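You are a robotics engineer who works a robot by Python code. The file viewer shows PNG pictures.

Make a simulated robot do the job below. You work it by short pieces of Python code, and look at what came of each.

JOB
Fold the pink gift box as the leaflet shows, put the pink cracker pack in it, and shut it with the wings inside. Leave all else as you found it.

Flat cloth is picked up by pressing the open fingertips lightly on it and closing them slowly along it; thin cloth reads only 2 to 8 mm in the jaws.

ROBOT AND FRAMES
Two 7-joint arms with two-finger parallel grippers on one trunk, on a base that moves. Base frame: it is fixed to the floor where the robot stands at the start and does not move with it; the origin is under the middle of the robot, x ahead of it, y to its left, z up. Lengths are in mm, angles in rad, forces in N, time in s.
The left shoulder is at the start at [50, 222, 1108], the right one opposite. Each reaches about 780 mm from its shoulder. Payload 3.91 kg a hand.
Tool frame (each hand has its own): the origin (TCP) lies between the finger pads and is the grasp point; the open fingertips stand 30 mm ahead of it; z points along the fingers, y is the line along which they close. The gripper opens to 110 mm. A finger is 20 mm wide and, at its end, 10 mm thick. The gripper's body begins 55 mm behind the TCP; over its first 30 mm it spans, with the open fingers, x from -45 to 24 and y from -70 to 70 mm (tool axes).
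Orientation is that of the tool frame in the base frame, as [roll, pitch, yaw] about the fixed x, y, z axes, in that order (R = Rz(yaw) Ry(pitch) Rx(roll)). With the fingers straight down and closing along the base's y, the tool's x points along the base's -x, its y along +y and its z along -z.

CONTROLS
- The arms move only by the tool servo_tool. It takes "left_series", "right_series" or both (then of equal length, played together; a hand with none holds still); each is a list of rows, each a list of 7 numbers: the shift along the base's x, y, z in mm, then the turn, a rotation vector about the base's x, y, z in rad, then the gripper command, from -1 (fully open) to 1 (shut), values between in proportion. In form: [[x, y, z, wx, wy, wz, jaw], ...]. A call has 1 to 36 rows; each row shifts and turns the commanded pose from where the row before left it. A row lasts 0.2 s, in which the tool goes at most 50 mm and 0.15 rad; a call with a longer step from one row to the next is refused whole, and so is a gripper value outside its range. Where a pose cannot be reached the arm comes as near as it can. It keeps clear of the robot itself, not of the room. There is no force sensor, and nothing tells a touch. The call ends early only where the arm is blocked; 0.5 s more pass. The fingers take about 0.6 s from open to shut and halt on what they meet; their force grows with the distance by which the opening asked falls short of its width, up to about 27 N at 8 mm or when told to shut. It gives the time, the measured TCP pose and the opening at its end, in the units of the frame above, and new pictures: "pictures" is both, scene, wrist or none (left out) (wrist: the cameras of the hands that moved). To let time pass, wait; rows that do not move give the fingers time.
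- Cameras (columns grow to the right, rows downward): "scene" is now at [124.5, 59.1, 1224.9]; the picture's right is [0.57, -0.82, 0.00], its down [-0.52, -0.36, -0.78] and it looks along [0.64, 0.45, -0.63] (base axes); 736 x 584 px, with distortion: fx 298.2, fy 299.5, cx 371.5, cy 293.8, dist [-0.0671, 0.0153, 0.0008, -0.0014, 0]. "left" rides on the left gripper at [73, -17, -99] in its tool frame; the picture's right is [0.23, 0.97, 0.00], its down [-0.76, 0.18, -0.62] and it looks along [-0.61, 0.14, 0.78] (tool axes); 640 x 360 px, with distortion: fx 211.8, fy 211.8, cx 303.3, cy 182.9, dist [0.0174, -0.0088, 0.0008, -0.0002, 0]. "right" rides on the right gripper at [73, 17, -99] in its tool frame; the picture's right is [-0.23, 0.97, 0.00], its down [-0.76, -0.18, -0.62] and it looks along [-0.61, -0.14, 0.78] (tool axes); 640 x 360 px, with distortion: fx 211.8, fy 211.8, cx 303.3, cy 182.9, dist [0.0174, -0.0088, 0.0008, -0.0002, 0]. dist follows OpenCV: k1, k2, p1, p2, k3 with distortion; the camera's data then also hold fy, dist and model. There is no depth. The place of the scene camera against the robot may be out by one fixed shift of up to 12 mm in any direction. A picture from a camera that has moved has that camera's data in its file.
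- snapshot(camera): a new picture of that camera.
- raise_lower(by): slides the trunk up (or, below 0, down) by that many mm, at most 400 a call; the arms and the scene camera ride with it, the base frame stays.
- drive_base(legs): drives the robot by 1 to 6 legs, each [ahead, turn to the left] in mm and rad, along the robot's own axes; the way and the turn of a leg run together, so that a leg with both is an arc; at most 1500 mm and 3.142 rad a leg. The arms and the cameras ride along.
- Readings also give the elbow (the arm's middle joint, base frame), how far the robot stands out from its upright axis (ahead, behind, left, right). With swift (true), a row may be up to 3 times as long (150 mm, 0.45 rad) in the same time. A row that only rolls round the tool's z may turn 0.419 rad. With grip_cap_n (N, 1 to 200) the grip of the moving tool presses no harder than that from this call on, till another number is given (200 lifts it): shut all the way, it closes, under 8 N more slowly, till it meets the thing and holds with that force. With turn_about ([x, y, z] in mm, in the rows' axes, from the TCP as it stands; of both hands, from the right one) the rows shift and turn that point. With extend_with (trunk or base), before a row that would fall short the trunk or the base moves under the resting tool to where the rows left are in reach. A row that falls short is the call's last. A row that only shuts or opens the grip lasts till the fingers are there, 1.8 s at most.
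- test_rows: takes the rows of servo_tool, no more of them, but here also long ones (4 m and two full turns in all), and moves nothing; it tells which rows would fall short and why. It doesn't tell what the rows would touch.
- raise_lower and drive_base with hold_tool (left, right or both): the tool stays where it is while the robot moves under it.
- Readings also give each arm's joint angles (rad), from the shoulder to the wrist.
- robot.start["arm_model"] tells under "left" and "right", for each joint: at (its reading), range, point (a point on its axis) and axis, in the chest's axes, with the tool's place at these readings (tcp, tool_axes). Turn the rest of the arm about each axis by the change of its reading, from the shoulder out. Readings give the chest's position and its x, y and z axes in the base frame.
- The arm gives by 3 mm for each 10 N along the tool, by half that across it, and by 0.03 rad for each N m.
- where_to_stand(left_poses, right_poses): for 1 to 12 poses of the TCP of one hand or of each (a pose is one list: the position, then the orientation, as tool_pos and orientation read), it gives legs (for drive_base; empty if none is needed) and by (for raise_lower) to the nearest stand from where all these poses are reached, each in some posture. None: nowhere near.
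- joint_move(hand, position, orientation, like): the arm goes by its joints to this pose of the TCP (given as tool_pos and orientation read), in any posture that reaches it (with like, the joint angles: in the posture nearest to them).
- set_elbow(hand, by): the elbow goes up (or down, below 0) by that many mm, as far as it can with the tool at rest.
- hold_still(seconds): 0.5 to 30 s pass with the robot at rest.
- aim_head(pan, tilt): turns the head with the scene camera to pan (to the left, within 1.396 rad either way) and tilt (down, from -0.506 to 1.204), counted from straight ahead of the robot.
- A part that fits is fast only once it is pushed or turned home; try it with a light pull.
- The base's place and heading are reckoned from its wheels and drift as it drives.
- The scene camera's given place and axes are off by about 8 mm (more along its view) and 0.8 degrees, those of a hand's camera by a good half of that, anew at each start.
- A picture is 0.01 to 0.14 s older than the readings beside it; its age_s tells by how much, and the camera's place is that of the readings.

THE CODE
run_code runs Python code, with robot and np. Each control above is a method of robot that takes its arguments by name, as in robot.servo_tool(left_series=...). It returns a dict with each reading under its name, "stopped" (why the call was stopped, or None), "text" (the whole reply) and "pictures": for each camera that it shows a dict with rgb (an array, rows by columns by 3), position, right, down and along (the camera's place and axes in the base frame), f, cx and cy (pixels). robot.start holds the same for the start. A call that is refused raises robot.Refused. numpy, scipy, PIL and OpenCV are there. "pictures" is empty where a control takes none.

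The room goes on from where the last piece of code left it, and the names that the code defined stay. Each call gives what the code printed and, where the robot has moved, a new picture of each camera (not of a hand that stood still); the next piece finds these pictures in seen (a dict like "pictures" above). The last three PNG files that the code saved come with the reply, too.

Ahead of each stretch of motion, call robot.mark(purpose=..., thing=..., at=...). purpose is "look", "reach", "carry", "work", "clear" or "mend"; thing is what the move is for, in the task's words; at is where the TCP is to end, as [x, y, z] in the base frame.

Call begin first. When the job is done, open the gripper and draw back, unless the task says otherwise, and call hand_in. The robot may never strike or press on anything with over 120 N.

Request:
begin()

```text
The code runs in /workdir/runs/start0.
t: 0.0
left_tool_pos: [191.9, 648.7, 1049.7]
left_orientation: [3.14, -0.001, -3.141]
left_opening: 110.0
left_joint angles: [0.627, 2.203, -0.881, 1.426, -1.056, 1.51, 2.538]
left_elbow: [-34.7, 475.1, 1247.9]
right_tool_pos: [341.6, 5.6, 974.5]
right_orientation: [-3.14, 0.0, -3.141]
right_opening: 109.9
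right_joint angles: [1.662, 0.264, -1.468, 1.892, -1.449, 1.662, -1.501]
right_elbow: [337.7, -282.6, 1135.2]
trunk travel left (down, up): [-350.0, 132.0]
robot x, y, heading: [-1.6, 0.0, 0.001]
stands out: [400.0, 293.0, 719.0, 332.0]
chest position: [1.0, -0.4, 1108.1]
chest axes: [[1.0, 0.0, 0.0], [0.0, 1.0, 0.0], [0.0, 0.0, 1.0]]
head pan, tilt: [0.611, 0.682]
at 0 s; pictures: scene, right, left
```

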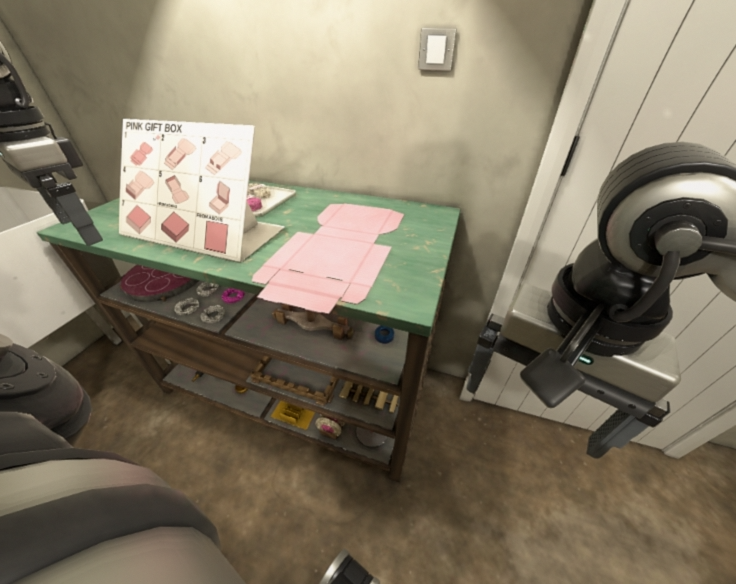

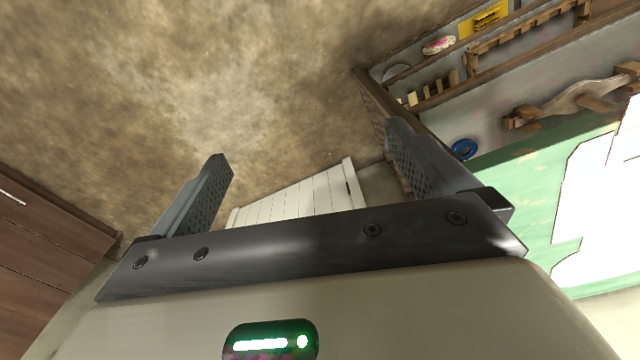

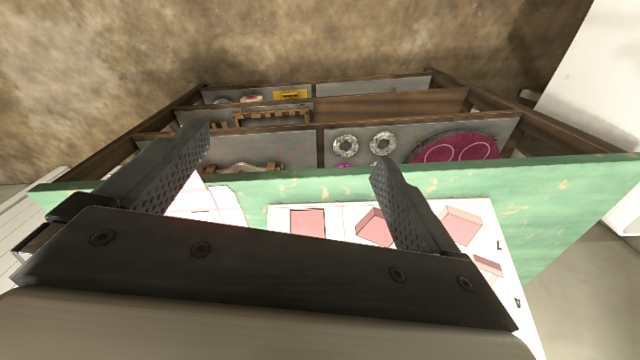

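```python
import cv2, json
from PIL import Image
s=robot.start
for k,v in s.items():
    if k not in('pictures','text'): print(k,v)
for c,p in s['pictures'].items():
    print(c,{k:v for k,v in p.items() if k!='rgb'})
def crop(p,box,sc,name):
    im=Image.fromarray(p['rgb'] if isinstance(p,dict) else p).crop(box)
    im=im.resize((int(im.width*sc),int(im.height*sc)),Image.LANCZOS); im.save(name)
crop(s['pictures']['scene'],(110,110,270,270),6,'a.png')
crop(s['pictures']['scene'],(230,170,450,330),5,'b.png')
```

```text
stopped None
t 0.0
left_tool_pos [191.9, 648.7, 1049.7]
left_orientation [3.14, -0.001, -3.141]
left_opening 110.0
left_joint angles [0.627, 2.203, -0.881, 1.426, -1.056, 1.51, 2.538]
left_elbow [-34.7, 475.1, 1247.9]
right_tool_pos [341.6, 5.6, 974.5]
right_orientation [-3.14, 0.0, -3.141]
right_opening 109.9
right_joint angles [1.662, 0.264, -1.468, 1.892, -1.449, 1.662, -1.501]
right_elbow [337.7, -282.6, 1135.2]
trunk travel left (down, up) [-350.0, 132.0]
robot x, y, heading [-1.6, 0.0, 0.001]
stands out [400.0, 293.0, 719.0, 332.0]
chest position [1.0, -0.4, 1108.1]
chest axes [[1.0, 0.0, 0.0], [0.0, 1.0, 0.0], [0.0, 0.0, 1.0]]
head pan, tilt [0.611, 0.682]
arm_model {'left': {'at': [0.62727, 2.20226, -0.88069, 1.42663, -1.05523, 1.51041, 2.53823], 'range': [[-1.15192, 2.96706], [-0.40143, 2.56563], [-2.56563, 2.56563], [0.03491, 2.51327], [-2.86234, 2.86234], [-2.00713, 2.00713], [-3.00197, 3.00197]], 'point': [[50.0, 157.8, 0.0], [50.0, 222.2, 0.0], [19.1, 294.3, 42.7], [-35.5, 471.5, 139.6], [30.9, 538.4, 143.9], [191.8, 649.4, 132.1], [191.8, 649.3, 77.1]], 'axis': [[0.0, -1.0, 0.0], [0.8097, 0.0, 0.5869], [0.3465, -0.8071, -0.478], [-0.3228, 0.3758, -0.8686], [-0.8219, -0.5665, 0.0603], [-0.5675, 0.8234, -0.0005], [-0.0004, 0.0004, 1.0]], 'slides':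 [False, False, False, False, False, False, False], 'tcp': [191.9, 649.3, -57.9], 'tool_axes': [[-1.0, -0.0001, -0.0004], [-0.0001, 1.0, -0.0004], [0.0004, -0.0004, -1.0]]}, 'right': {'at': [1.66086, 0.26354, -1.46817, 1.89264, -1.44827, 1.66173, -1.50168], 'range': [[-1.15192, 2.96706], [-0.40143, 2.56563], [-2.56563, 2.56563], [0.03491, 2.51327], [-2.86234, 2.86234], [-2.00713, 2.00713], [-3.00197, 3.00197]], 'point': [[50.0, -157.8, 0.0], [50.0, -222.2, 0.0], [135.8, -245.5, 7.7], [341.1, -280.6, 28.3], [354.7, -187.9, 39.2], [341.4, 6.7, 57.1], [341.4, 6.7, 2.1]], 'axis': [[0.0, -1.0, 0.0], [0.0899, 0.0, -0.996], [0.9616, -0.2605, 0.0868], [-0.116, -0.099, 0.9883], [-0.068, 0.9935, 0.0915], [-0.9977, -0.0683, -0.0002], [0.0002, 0.0007, -1.0]], 'slides': [False, False, False, False, False, False, False], 'tcp': [341.4, 6.8, -132.9], 'tool_axes': [[-1.0, 0.0008, -0.0002], [0.0008, 1.0, 0.0007], [0.0002, 0.0007, -1.0]]}}
scene {'position': array([ 124.5,   59.1, 1224.9]), 'right': array([ 0.5733, -0.8193,  0.    ]), 'down': array([-0.5165, -0.3614, -0.7762]), 'along': array([ 0.636 ,  0.445 , -0.6304]), 'f': 298.2, 'cx': 371.5, 'cy': 293.8, 'fy': 299.5, 'dist': array([-0.0671,  0.0153,  0.0008, -0.0014,  0.    ]), 'model': 'radial', 'age_s': 0.105}
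right {'position': array([ 267.8,   25. , 1074.3]), 'right': array([2.281e-01, 9.737e-01, 8.000e-04]), 'down': array([ 0.7618, -0.1789,  0.6226]), 'along': array([ 0.6063, -0.1414, -0.7826]), 'f': 211.8, 'cx': 303.3, 'cy': 182.9, 'fy': 211.8, 'dist': array([ 0.0174, -0.0088,  0.0008, -0.0002,  0.    ]), 'model': 'radial', 'age_s': 0.098}
left {'position': array([ 117.1,  632.5, 1148.7]), 'right': array([-2.269e-01,  9.739e-01, -6.000e-04]), 'down': array([0.7614, 0.1777, 0.6235]), 'along': array([ 0.6074,  0.141 , -0.7818]), 'f': 211.8, 'cx': 303.3, 'cy': 182.9, 'fy': 211.8, 'dist': array([ 0.0174, -0.0088,  0.0008, -0.0002,  0.    ]), 'model': 'radial', 'age_s': 0.096}
at 0 s; pictures: a.png, b.png
```

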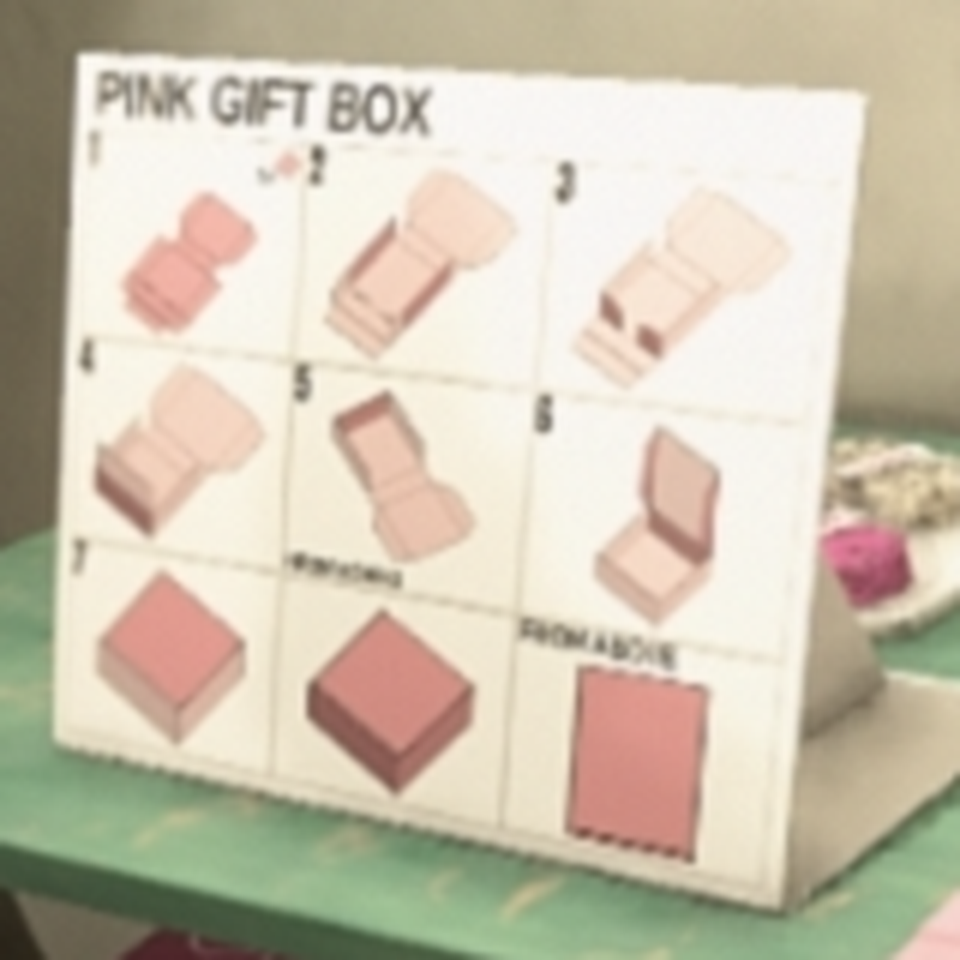

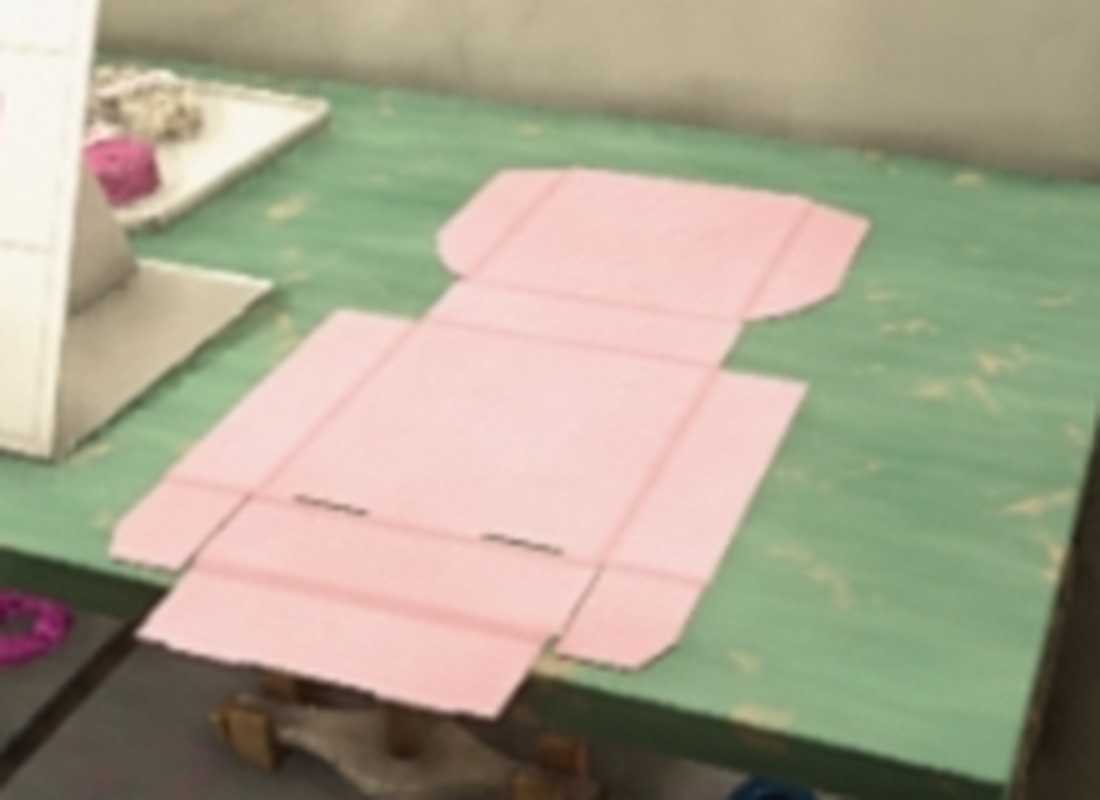

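```python
def Kd(p):
    return np.array([[p['f'],0,p['cx']],[0,p.get('fy',p['f']),p['cy']],[0,0,1.]]),np.array(p['dist'],float)
def Rc(p): return np.array([p['right'],p['down'],p['along']]).T
def ray(p,u,v):
    K,d=Kd(p)
    n=cv2.undistortPointsIter(np.array([[[u,v]]],float),K,d,None,None,(3,100,1e-9))[0,0]
    r=Rc(p)@np.array([n[0],n[1],1.]); return np.array(p['position'],float),r/np.linalg.norm(r)
def onz(p,u,v,z):
    o,r=ray(p,u,v); return o+r*(z-o[2])/r[2]
def proj(p,P):
    K,d=Kd(p); P=np.atleast_2d(np.array(P,float))
    Q=(P-np.array(p['position']))@Rc(p)
    return cv2.projectPoints(Q,np.zeros(3),np.zeros(3),K,d)[0][:,0]
def tri(obs):
    A=np.zeros((3,3));b=np.zeros(3);rs=[]
    for p,u,v in obs:
        o,r=ray(p,u,v);M=np.eye(3)-np.outer(r,r);A+=M;b+=M@o;rs.append((o,M))
    X=np.linalg.solve(A,b); return X,[round(float(np.linalg.norm(M@(X-o))),1) for o,M in rs]
np.set_printoptions(precision=1,suppress=True,linewidth=150)
S0=s['pictures']['scene'];L0=s['pictures']['left'];R0=s['pictures']['right']
crop(L0,(0,120,320,300),4,'a.png');crop(R0,(420,60,640,320),4,'b.png');crop(S0,(20,150,470,480),2.5,'c.png')
```

```text
at 0 s; pictures: a.png, b.png, c.png
```

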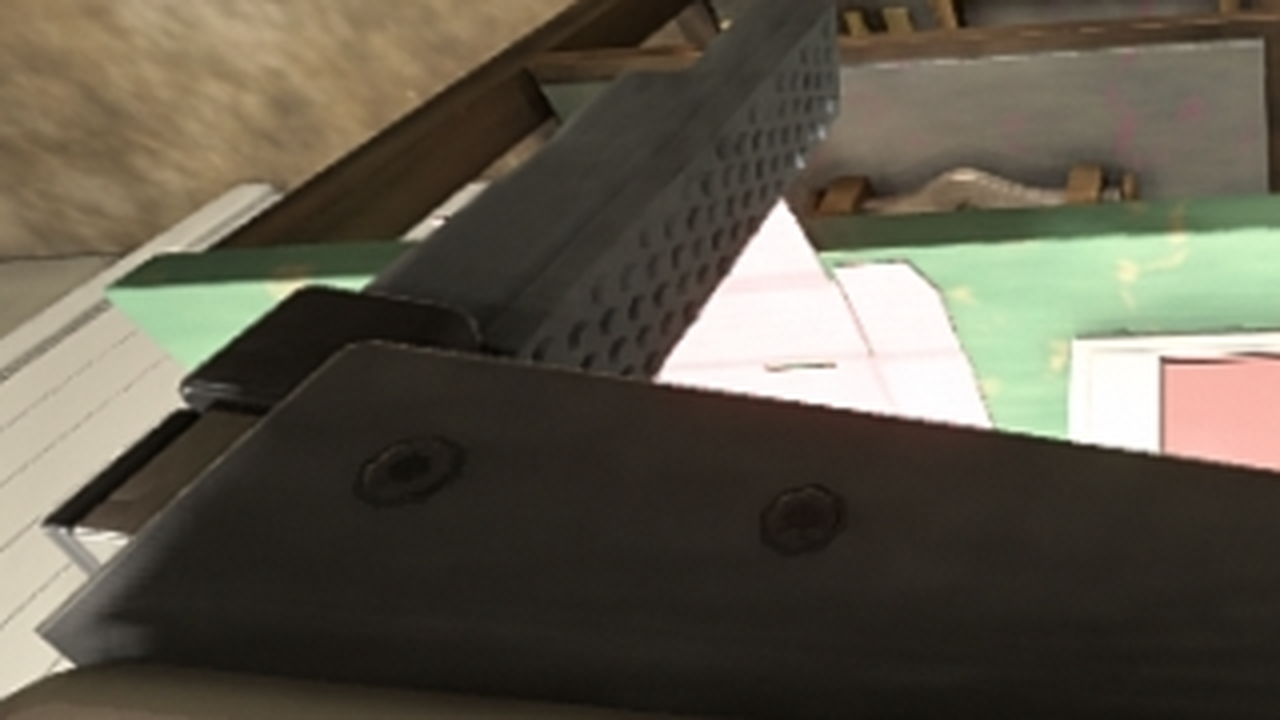

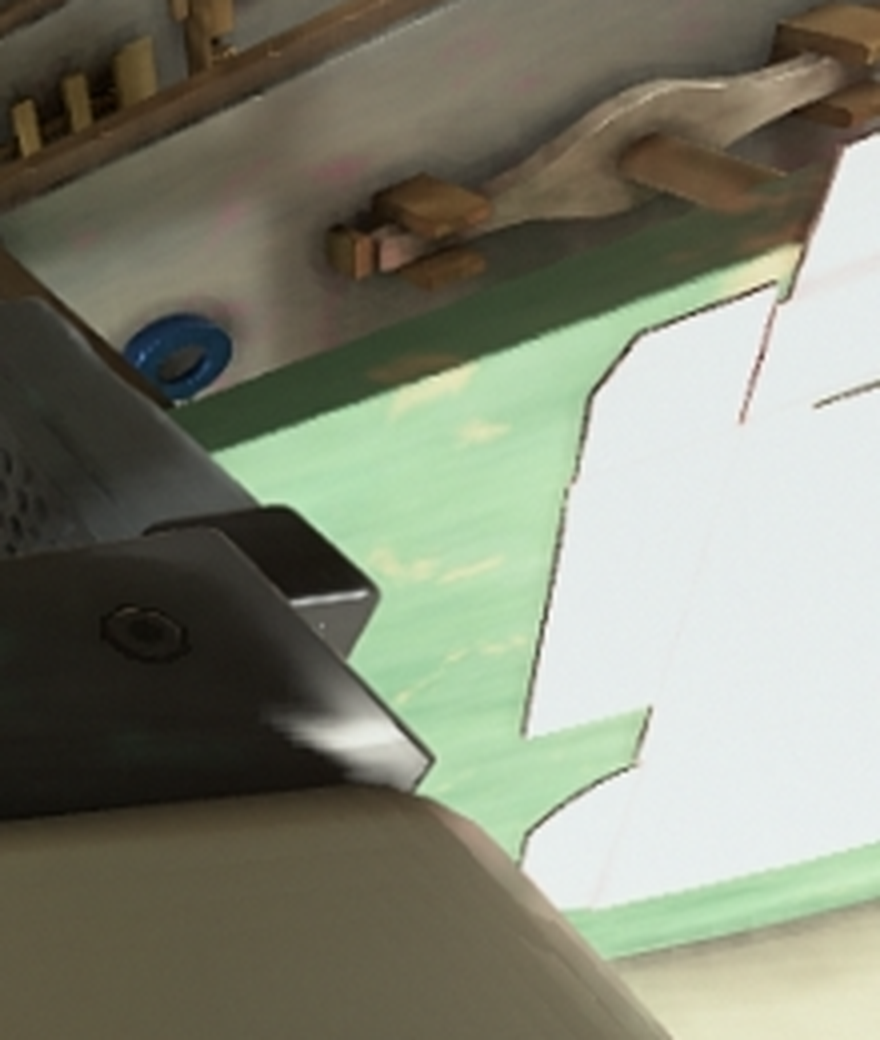

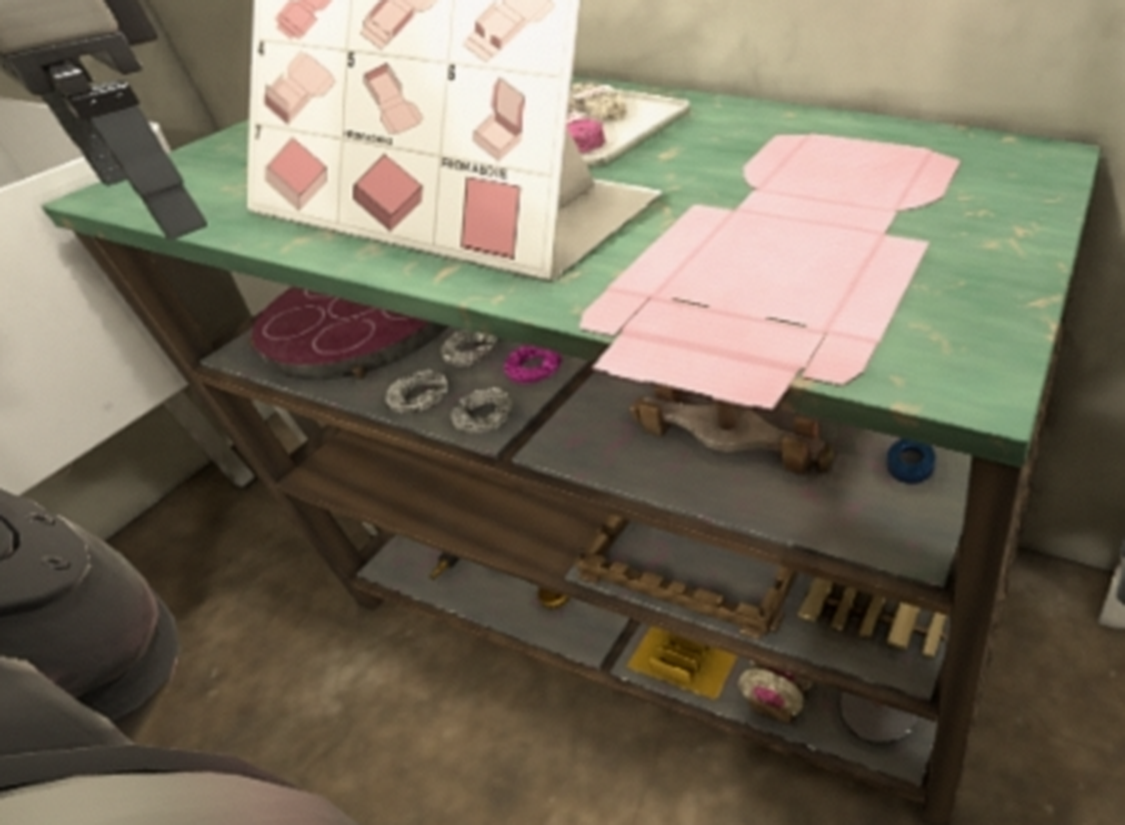

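```python
print(tri([(S0,391.1,246.3),(R0,551,244.5)]))
print(tri([(S0,349.5,282.7),(R0,605,165.2)]))
print(tri([(S0,279.5,268.9),(L0,217.5,208.3)]))
print(tri([(S0,430.3,326.7),(L0,26,192)]))
print(tri([(S0,20+45/2.5-.5,150+208/2.5-.5),(L0,639,153)]))
```

```text
(array([717.2, 411.2, 826.7]), [0.6, 0.6])
(array([527. , 401. , 827.3]), [1.8, 1.8])
(array([450.6, 535.7, 853.5]), [2.5, 2.5])
(array([488.8, 186.9, 848.3]), [0.0, 0.0])
(array([ 162.6, 1114.8,  899.8]), [8.0, 8.0])
at 0 s; pictures: none, as the robot has not moved
```

```python
pts={'flapL':(137,637),'flapR':(497,717),'earLtip':(110,556),'earL2':(115,523),'baseFL':(250,497),'baseFR':(600,566),'baseBL':(421,321),'baseBR':(720,370),'sideLB':(339,311),'sideRB':(808,384),'sideLF':(170,477),'sideRF':(712,582),'lidFL':(462,281),'lidFR':(745,322),'lidBL':(573,168),'lidBR':(812,200),'wingL':(500,171),'wingL2':(437,238),'wingR':(869,220),'wingR2':(835,295),'topL':(197,560),'topR':(553,635),'earR':(556,655),'earR2':(640,669),'leafR':(55,458),'leafB':(272,285),'tray':(328,103),'pink':(125,200),'tabedgeL':(0,548),'tabedgeR':(1010,785),'tabback':(1100,182)}
for z in (835,):
  for k,(u,v) in pts.items(): print(k,onz(S0,230+u/5-.5,170+v/5-.5,z))
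print(onz(S0,430.3,326.7,835),onz(S0,37.5,232.7,835),onz(S0,459.5,207.5,835),onz(S0,119,234,835))
```

```text
flapL [374.  522.5 835. ]
flapR [423.3 368.2 835. ]
earLtip [403.2 578.4 835. ]
earL2 [420.6 597.4 835. ]
baseFL [470.2 562.1 835. ]
baseFR [521.7 395.4 835. ]
baseBL [641.8 616.5 835. ]
baseBR [691.6 449.4 835. ]
sideLB [624.3 663.2 835. ]
sideRB [705.9 404.  835. ]
sideLF [459.8 606.8 835. ]
sideRF [540.3 349.  835. ]
lidFL [691.2 631.1 835. ]
lidFR [743.2 468.3 835. ]
lidBL [858. 684. 835.]
lidBR [905.1 525.4 835. ]
wingL [826.5 721.  835. ]
wingL2 [725.9 683.5 835. ]
wingR [899.8 480.1 835. ]
wingR2 [799.8 444.5 835. ]
topL [423.6 543.8 835. ]
topR [473.8 382.1 835. ]
earR [464.7 373.  835. ]
earR2 [477.3 340.1 835. ]
leafR [438.4 667.2 835. ]
leafB [625.1 719.4 835. ]
tray [852.1 912.3 835. ]
pink [654.7 893.4 835. ]
tabedgeL [378.4 624.8 835. ]
tabedgeR [503.4 189.8 835. ]
tabback [1042.3  386.1  835. ]
[501.7 191.4 835. ] [ 179.8 1330.2  835. ] [1049.8  354.1  835. ] [ 322.5 1095.9  835. ]
at 0 s; pictures: none, as the robot has not moved
```

```python
from scipy.spatial.transform import Rotation as Rot, Slerp
from scipy.optimize import least_squares
AM=s['arm_model']
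def rv(v): return Rot.from_rotvec(v).as_matrix()
def rpy2R(o): return Rot.from_euler('xyz',o).as_matrix()
def R2rpy(R): return Rot.from_matrix(R).as_euler('xyz')
def fk(h,q,full=False):
    m=AM[h];R=np.eye(3);t=np.zeros(3);P=[]
    for i in range(7):
        p=np.array(m['point'][i]);a=np.array(m['axis'][i]);a=a/np.linalg.norm(a)
        P.append(R@p+t)
        Ri=rv(a*(q[i]-m['at'][i]));ti=p-Ri@p
        t=R@ti+t;R=R@Ri
    pos=R@np.array(m['tcp'])+t;Rt=R@np.array(m['tool_axes']).T
    return (pos,Rt,np.array(P)) if full else (pos,Rt)
for h in('left','right'):
    print(h,AM[h]['range']); print(fk(h,np.zeros(7),True))
# leaflet
BR=onz(S0,240.5,261,835);BL=onz(S0,119,234,835);e=(BL-BR);W=np.linalg.norm(e);e/=W;n=np.array([e[1],-e[0],0])
def f(x):
    d=n*x[0]+np.array([0,0,x[1]])
    return np.r_[proj(S0,BR+d)[0]-[254,125],proj(S0,BL+d)[0]-[122.7,118.3]]
r=least_squares(f,[50,250]);print(W,r.x,r.fun)
crop(S0,(235,170,305,230),14,'a.png');crop(S0,(120,125,170,175),16,'b.png')
```

```text
left [[-1.15192, 2.96706], [-0.40143, 2.56563], [-2.56563, 2.56563], [0.03491, 2.51327], [-2.86234, 2.86234], [-2.00713, 2.00713], [-3.00197, 3.00197]]
(array([  50. ,  222.3, -775.6]), array([[-1., -0., -0.],
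       [-0.,  1.,  0.],
       [ 0.,  0., -1.]]), array([[  50. ,  157.8,    0. ],
       [  50. ,  222.2,    0. ],
       [  50. ,  222.2,  -89.3],
       [  70. ,  222.1, -297.6],
       [  50. ,  222.2, -389.8],
       [  50. ,  222.1, -585.6],
       [  50. ,  222.2, -640.6]]))
right [[-1.15192, 2.96706], [-0.40143, 2.56563], [-2.56563, 2.56563], [0.03491, 2.51327], [-2.86234, 2.86234], [-2.00713, 2.00713], [-3.00197, 3.00197]]
(array([  49.8, -222.2, -775.6]), array([[-1.,  0., -0.],
       [ 0.,  1.,  0.],
       [ 0.,  0., -1.]]), array([[  50. , -157.8,    0. ],
       [  50. , -222.2,    0. ],
       [  50. , -222.3,  -89.2],
       [  69.9, -222.3, -297.6],
       [  49.8, -222.3, -389.7],
       [  49.8, -222.2, -585.6],
       [  49.9, -222.3, -640.6]]))
443.7843058188188 [155.2 273.4] [ 0.3 -0.8 -0.2  0.9]
at 0 s; pictures: a.png, b.png
```

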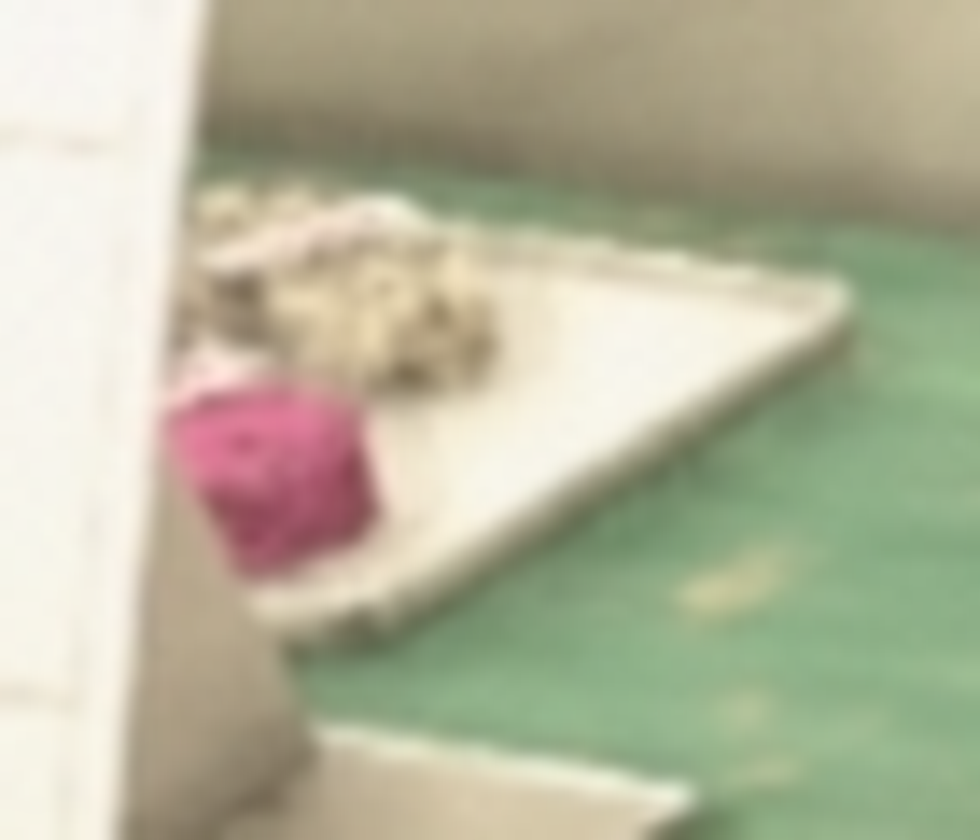

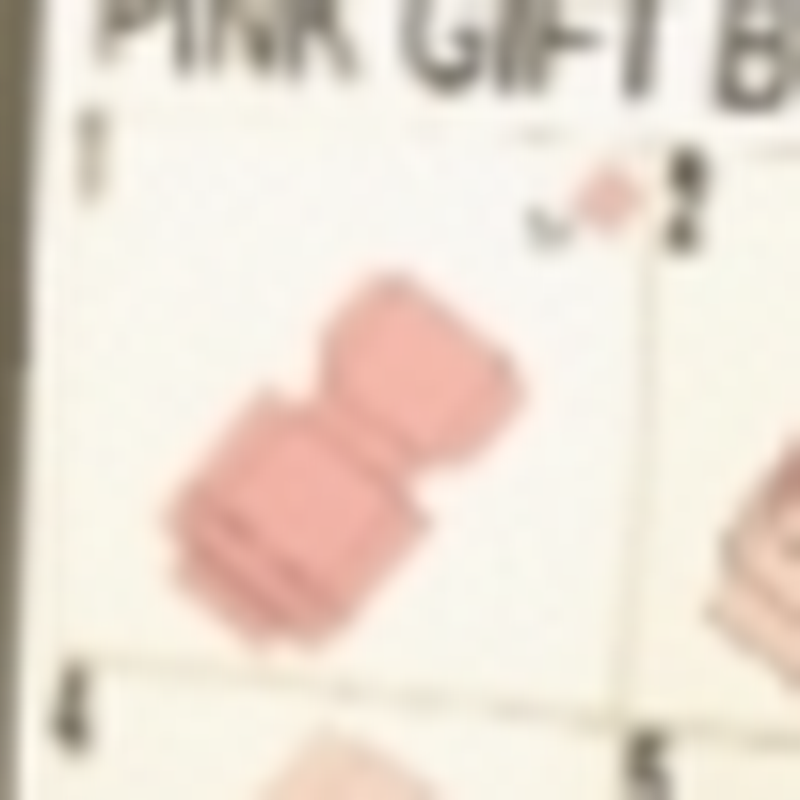

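```python
robot.mark(purpose="look",thing="pink cracker pack and the room",at=s['left_tool_pos'])
r1=robot.aim_head(pan=1.39,tilt=0.6);SA=r1['pictures']['scene'];crop(SA,(0,0,736,584),1.6,'a.png')
r2=robot.aim_head(pan=-1.2,tilt=0.6);SB=r2['pictures']['scene'];crop(SB,(0,0,736,584),1.6,'b.png')
print(r2['text'])
```

```text
t: 4.2
left_tool_pos: [191.9, 648.7, 1049.7]
left_orientation: [3.14, -0.001, -3.141]
left_opening: 110.0
left_joint angles: [0.627, 2.203, -0.881, 1.426, -1.056, 1.51, 2.538]
left_elbow: [-34.7, 475.1, 1247.9]
right_tool_pos: [341.6, 5.6, 974.5]
right_orientation: [-3.14, 0.0, -3.141]
right_opening: 109.9
right_joint angles: [1.662, 0.264, -1.468, 1.892, -1.449, 1.662, -1.501]
right_elbow: [337.7, -282.6, 1135.2]
trunk travel left (down, up): [-350.0, 132.0]
robot x, y, heading: [-1.6, 0.0, 0.001]
stands out: [400.0, 293.0, 719.0, 332.0]
chest position: [1.0, -0.4, 1108.1]
chest axes: [[1.0, 0.0, 0.0], [0.0, 1.0, 0.0], [0.0, 0.0, 1.0]]
head pan, tilt: [-1.201, 0.6]
at 4 s; pictures: scene, a.png, b.png
```

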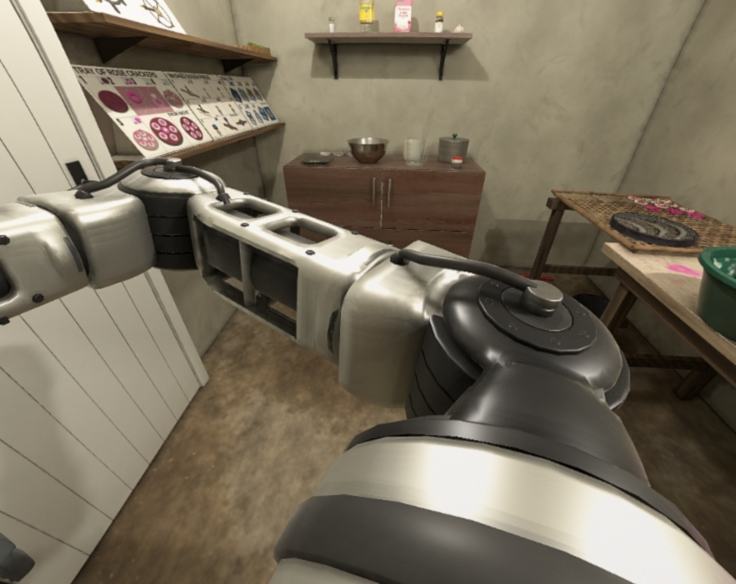

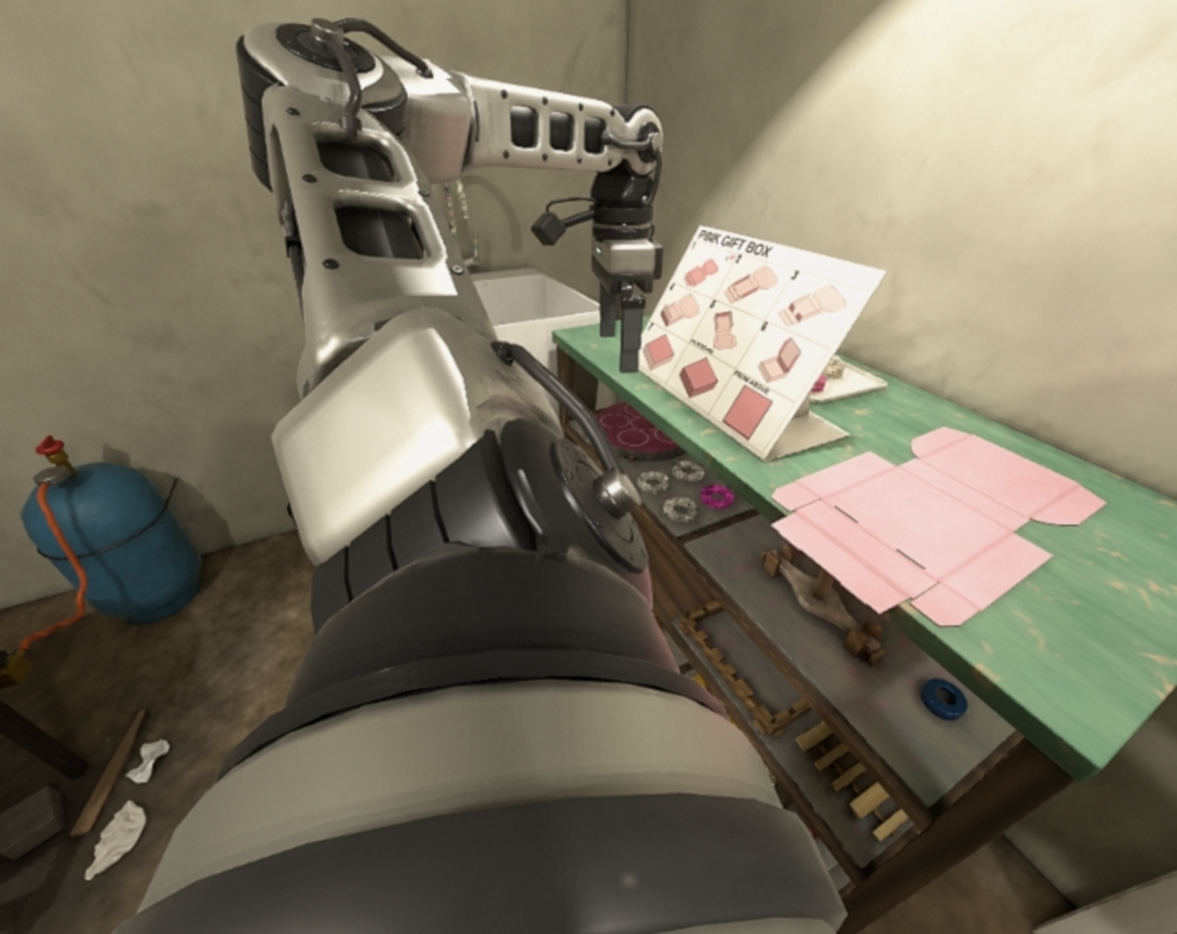

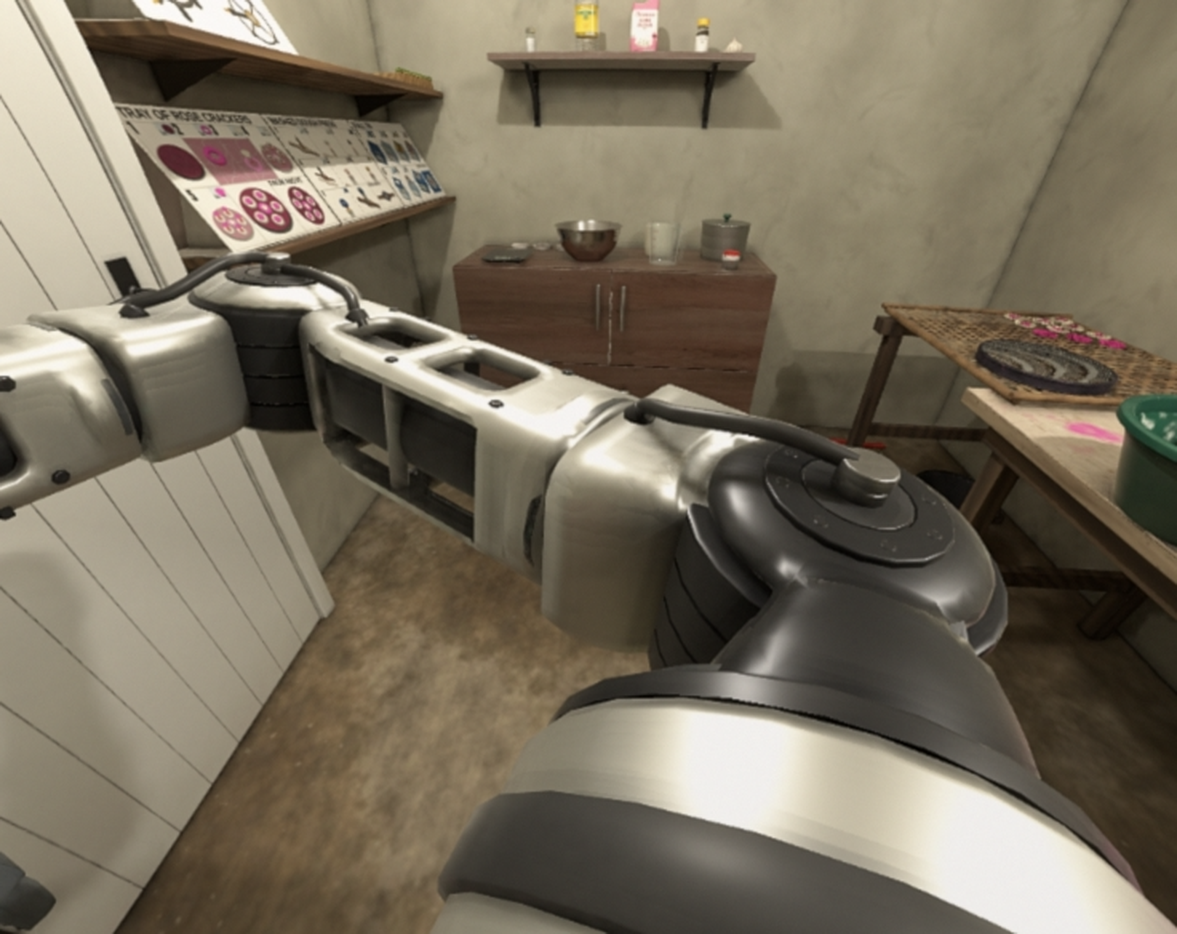

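```python
crop(SA,(495,210,565,265),14,'a.png');crop(SA,(470,255,700,405),5,'b.png');crop(SA,(395,130,560,295),6,'c.png')
for nm,(u,v) in {'gas':(125,385),'stick':(88,445),'leg':(50,483),'rag':(100,470),'wall':(175,335)}.items(): print(nm,onz(SA,u,v,0))
for nm,(u,v) in {'tableg':(577,512),'tableg2':(0,0)}.items(): print(nm,onz(SA,u,v,0))
print(onz(SB,603,247,800),onz(SB,735,360,800))
```

```text
gas [-1033.7  1288.      0. ]
stick [-1040.2   961.      0. ]
leg [-1099.5   815.4     0. ]
rag [-928.2  837.7    0. ]
wall [-903.2 1658.2    0. ]
tableg [871.7 364.5   0. ]
tableg2 [ 4313.5 -6516.1     0. ]
[ -349.4 -1258.3   800. ] [-480.5 -739.   800. ]
at 4 s; pictures: a.png, b.png, c.png
```

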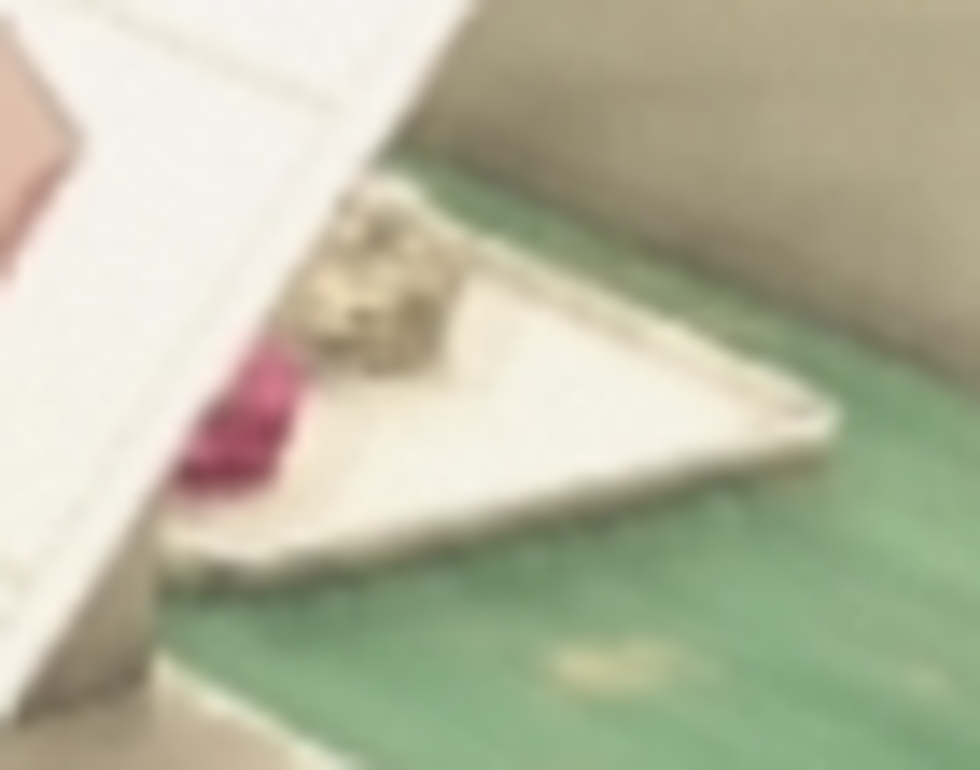

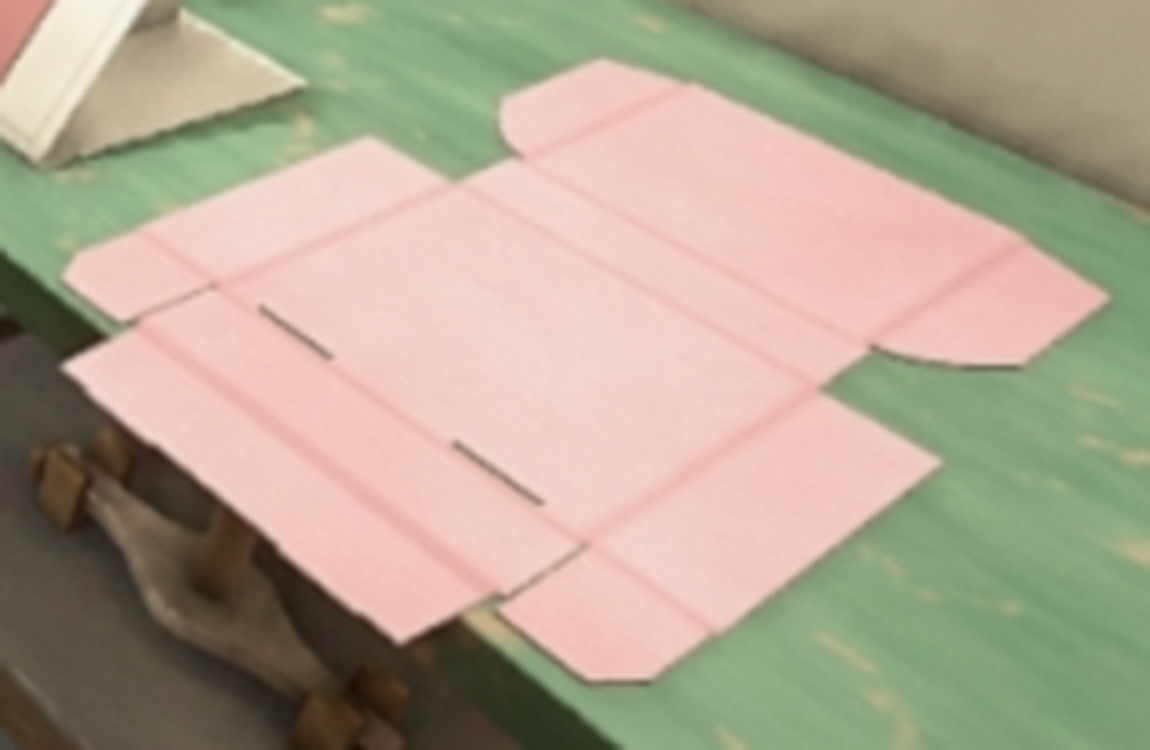

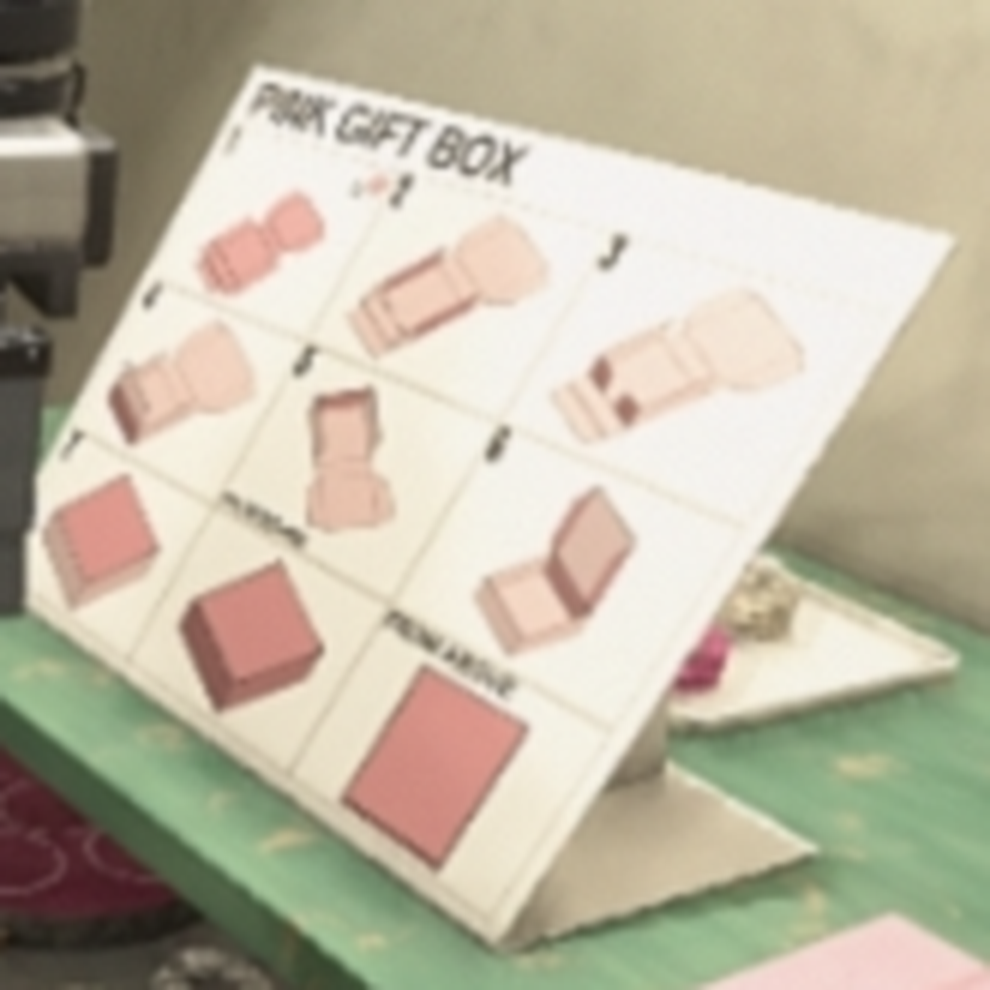

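```python
def ori(pitch,yaw,roll=0):
    # pitch: deg below horizontal; yaw: deg heading of the fingers; camera on top; roll about the fingers
    p,y=np.radians([pitch,yaw])
    z=np.array([np.cos(p)*np.cos(y),np.cos(p)*np.sin(y),-np.sin(p)])
    x=np.array([np.sin(p)*np.cos(y),np.sin(p)*np.sin(y),np.cos(p)])
    return np.array([x,np.cross(z,x),z]).T@rv([0,0,np.radians(roll)])
def ik(h,pos,R,q0,w=2.0,qref=None):
    lo,hi=np.array(AM[h]['range']).T
    qref=np.array(q0) if qref is None else np.array(qref)
    def f(q):
        p,Rt=fk(h,q)
        return np.r_[p-pos,200*Rot.from_matrix(Rt@R.T).as_rotvec(),w*0.2*(q-qref)]
    r=least_squares(f,np.clip(q0,lo+1e-3,hi-1e-3),bounds=(lo,hi))
    return r.x,np.linalg.norm(r.fun[:6])
np.set_printoptions(precision=2)
qn={'right':np.array([0.8,0.8,-0.6,1.8,-1.2,0.8,0]),'left':np.array([0.8,0.8,-0.6,1.8,-1.2,0.8,0])}
for h in qn: print(h,fk(h,qn[h],True))
for D,H in((450,0),(450,100),(420,100)):
    print('--',D,H)
    zt=835-1108-H
    for nm,h,tip,R in [('scoop','right',[D-35,-120,zt-20],ori(40,60)),('over','right',[D-35,-65,zt+35],ori(45,60)),('hold','right',[D+80,-10,zt],ori(75,60)),('holdL','left',[D+80,10,zt],ori(75,-60)),('flap','right',[D-100,-55,zt-25],ori(35,70)),('pinch','right',[D-50,0,zt+15],ori(90,90)),('pinch2','right',[D-50,0,zt+15],ori(90,-90))]:
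        pos=np.array(tip)-30*R[:,2]
        q,e=ik(h,pos,R,qn[h]);print(nm,q,round(e,1),fk(h,q,True)[2][3])
```

```text
right (array([ 506.54, -107.38,  -57.1 ]), array([[ 0.68,  0.65,  0.35],
       [-0.14, -0.36,  0.92],
       [ 0.72, -0.67, -0.15]]), array([[  50.  , -157.8 ,    0.  ],
       [  50.  , -222.2 ,    0.  ],
       [  94.54, -286.26,  -43.32],
       [ 215.94, -427.86, -138.26],
       [ 296.88, -389.77, -108.34],
       [ 439.77, -282.81,  -27.66],
       [ 459.07, -232.02,  -36.2 ]]))
left (array([506.48, 107.25, -57.11]), array([[ 0.68, -0.65,  0.35],
       [ 0.14, -0.36, -0.92],
       [ 0.72,  0.67, -0.15]]), array([[  50.  ,  157.8 ,    0.  ],
       [  50.  ,  222.2 ,    0.  ],
       [  94.67,  286.25,  -43.33],
       [ 216.02,  427.78, -138.29],
       [ 296.95,  389.63, -108.33],
       [ 439.85,  282.73,  -27.69],
       [ 459.1 ,  231.92,  -36.21]]))
-- 450 0
scoop [ 0.47  1.06 -0.85  2.12 -1.91  0.69 -0.28] 0.0 [ 132.43 -475.14 -134.81]
over [ 0.71  0.87 -0.89  2.21 -2.06  1.04  0.05] 0.0 [ 191.12 -440.43 -146.33]
hold [ 1.26  0.29 -1.3   1.34 -1.88  1.41 -0.06] 0.0 [ 328.6  -289.48  -82.5 ]
holdL [ 1.26  0.29 -1.3   1.34 -1.88  1.41 -0.06] 0.0 [328.63 289.36 -82.49]
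flap [ 0.37  0.99 -0.9   2.23 -2.    0.65 -0.34] 0.0 [ 124.79 -462.02 -160.76]
pinch [ 1.34  0.26 -1.43  1.7  -1.78  1.68 -0.16] 0.0 [ 335.29 -280.1   -64.89]
pinch2 [ 1.04  0.17 -1.09  1.7  -2.08  1.97  2.87] 0.0 [ 310.91 -254.62 -140.79]
-- 450 100
scoop [ 0.36  0.95 -0.96  1.87 -1.9   0.51 -0.51] 0.0 [ 127.2  -454.15 -170.84]
over [ 0.49  0.82 -0.95  2.04 -2.2   0.84 -0.1 ] 0.0 [ 161.52 -428.84 -183.88]
hold [ 1.1   0.25 -1.36  1.2  -1.99  1.23 -0.13] 0.0 [ 313.85 -276.32 -128.07]
holdL [ 1.1   0.25 -1.36  1.2  -1.99  1.23 -0.13] 0.0 [ 313.88  276.2  -128.06]
flap [ 0.29  0.89 -1.04  1.95 -1.91  0.45 -0.64] 0.0 [ 117.79 -442.29 -189.52]
pinch [ 1.16  0.25 -1.53  1.6  -1.97  1.52 -0.22] 0.0 [ 319.1  -276.34 -116.64]
pinch2 [ 0.75  0.12 -1.01  1.6  -2.43  1.88  2.66] 0.0 [ 259.51 -241.27 -211.41]
-- 420 100
scoop [ 0.26  0.99 -0.93  1.97 -2.01  0.48 -0.43] 0.0 [ 107.49 -462.88 -166.49]
over [ 0.4   0.85 -0.91  2.14 -2.29  0.85 -0.05] 0.0 [ 141.26 -435.95 -186.9 ]
hold [ 1.06  0.31 -1.35  1.37 -2.04  1.26 -0.03] 0.0 [ 305.17 -294.09 -136.64]
holdL [ 1.06  0.31 -1.35  1.37 -2.04  1.26 -0.03] 0.0 [ 305.2   293.99 -136.63]
flap [ 0.19  0.92 -1.01  2.03 -2.04  0.43 -0.57] 0.0 [  97.49 -448.93 -187.85]
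pinch [ 1.14  0.27 -1.54  1.72 -2.    1.55 -0.13] 0.0 [ 314.97 -283.02 -122.65]
pinch2 [ 0.65  0.11 -0.98  1.72 -2.5   1.95  2.68] 0.0 [ 238.55 -239.83 -230.41]
at 4 s; pictures: none, as the robot has not moved
```

```python
C0=np.array([502,191.]);th=0.28
ea=np.array([np.cos(th),np.sin(th)]);eb=np.array([-np.sin(th),np.cos(th)])
tgt=C0-440*ea+220*eb;d=tgt-np.array([-1.6,0]);ang=np.arctan2(d[1],d[0]);print(tgt,ang)
robot.mark(purpose="reach",thing="pink gift box",at=[float(tgt[0]+341*ea[0]),float(tgt[1]+341*ea[1]),975])
robot.aim_head(pan=0.0,tilt=0.8)
r=robot.drive_base(legs=[[0,float(ang)],[float(np.linalg.norm(d)),0],[0,float(0.29-ang)]])
print(r['text']);S1=r['pictures']['scene']
```

```text
[ 18.34 280.84] 1.499922254142125
t: 14.7
left_tool_pos: [29.5, 955.7, 1049.4]
left_orientation: [3.141, -0.001, -2.866]
left_opening: 110.0
left_joint angles: [0.625, 2.204, -0.881, 1.428, -1.054, 1.508, 2.538]
left_elbow: [-140.9, 723.0, 1247.8]
right_tool_pos: [349.0, 378.1, 974.6]
right_orientation: [-3.142, 0.001, -2.866]
right_opening: 109.9
right_joint angles: [1.66, 0.264, -1.468, 1.892, -1.449, 1.662, -1.501]
right_elbow: [428.7, 101.9, 1136.5]
trunk travel left (down, up): [-350.0, 132.0]
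robot x, y, heading: [22.1, 280.2, 0.278]
stands out: [400.0, 293.0, 719.0, 332.0]
chest position: [22.3, 280.4, 1106.6]
chest axes: [[0.9621, 0.2727, 0.0001], [-0.2727, 0.9621, -0.0001], [-0.0001, 0.0, 1.0]]
head pan, tilt: [0.0, 0.799]
at 15 s; pictures: scene, right, left
```

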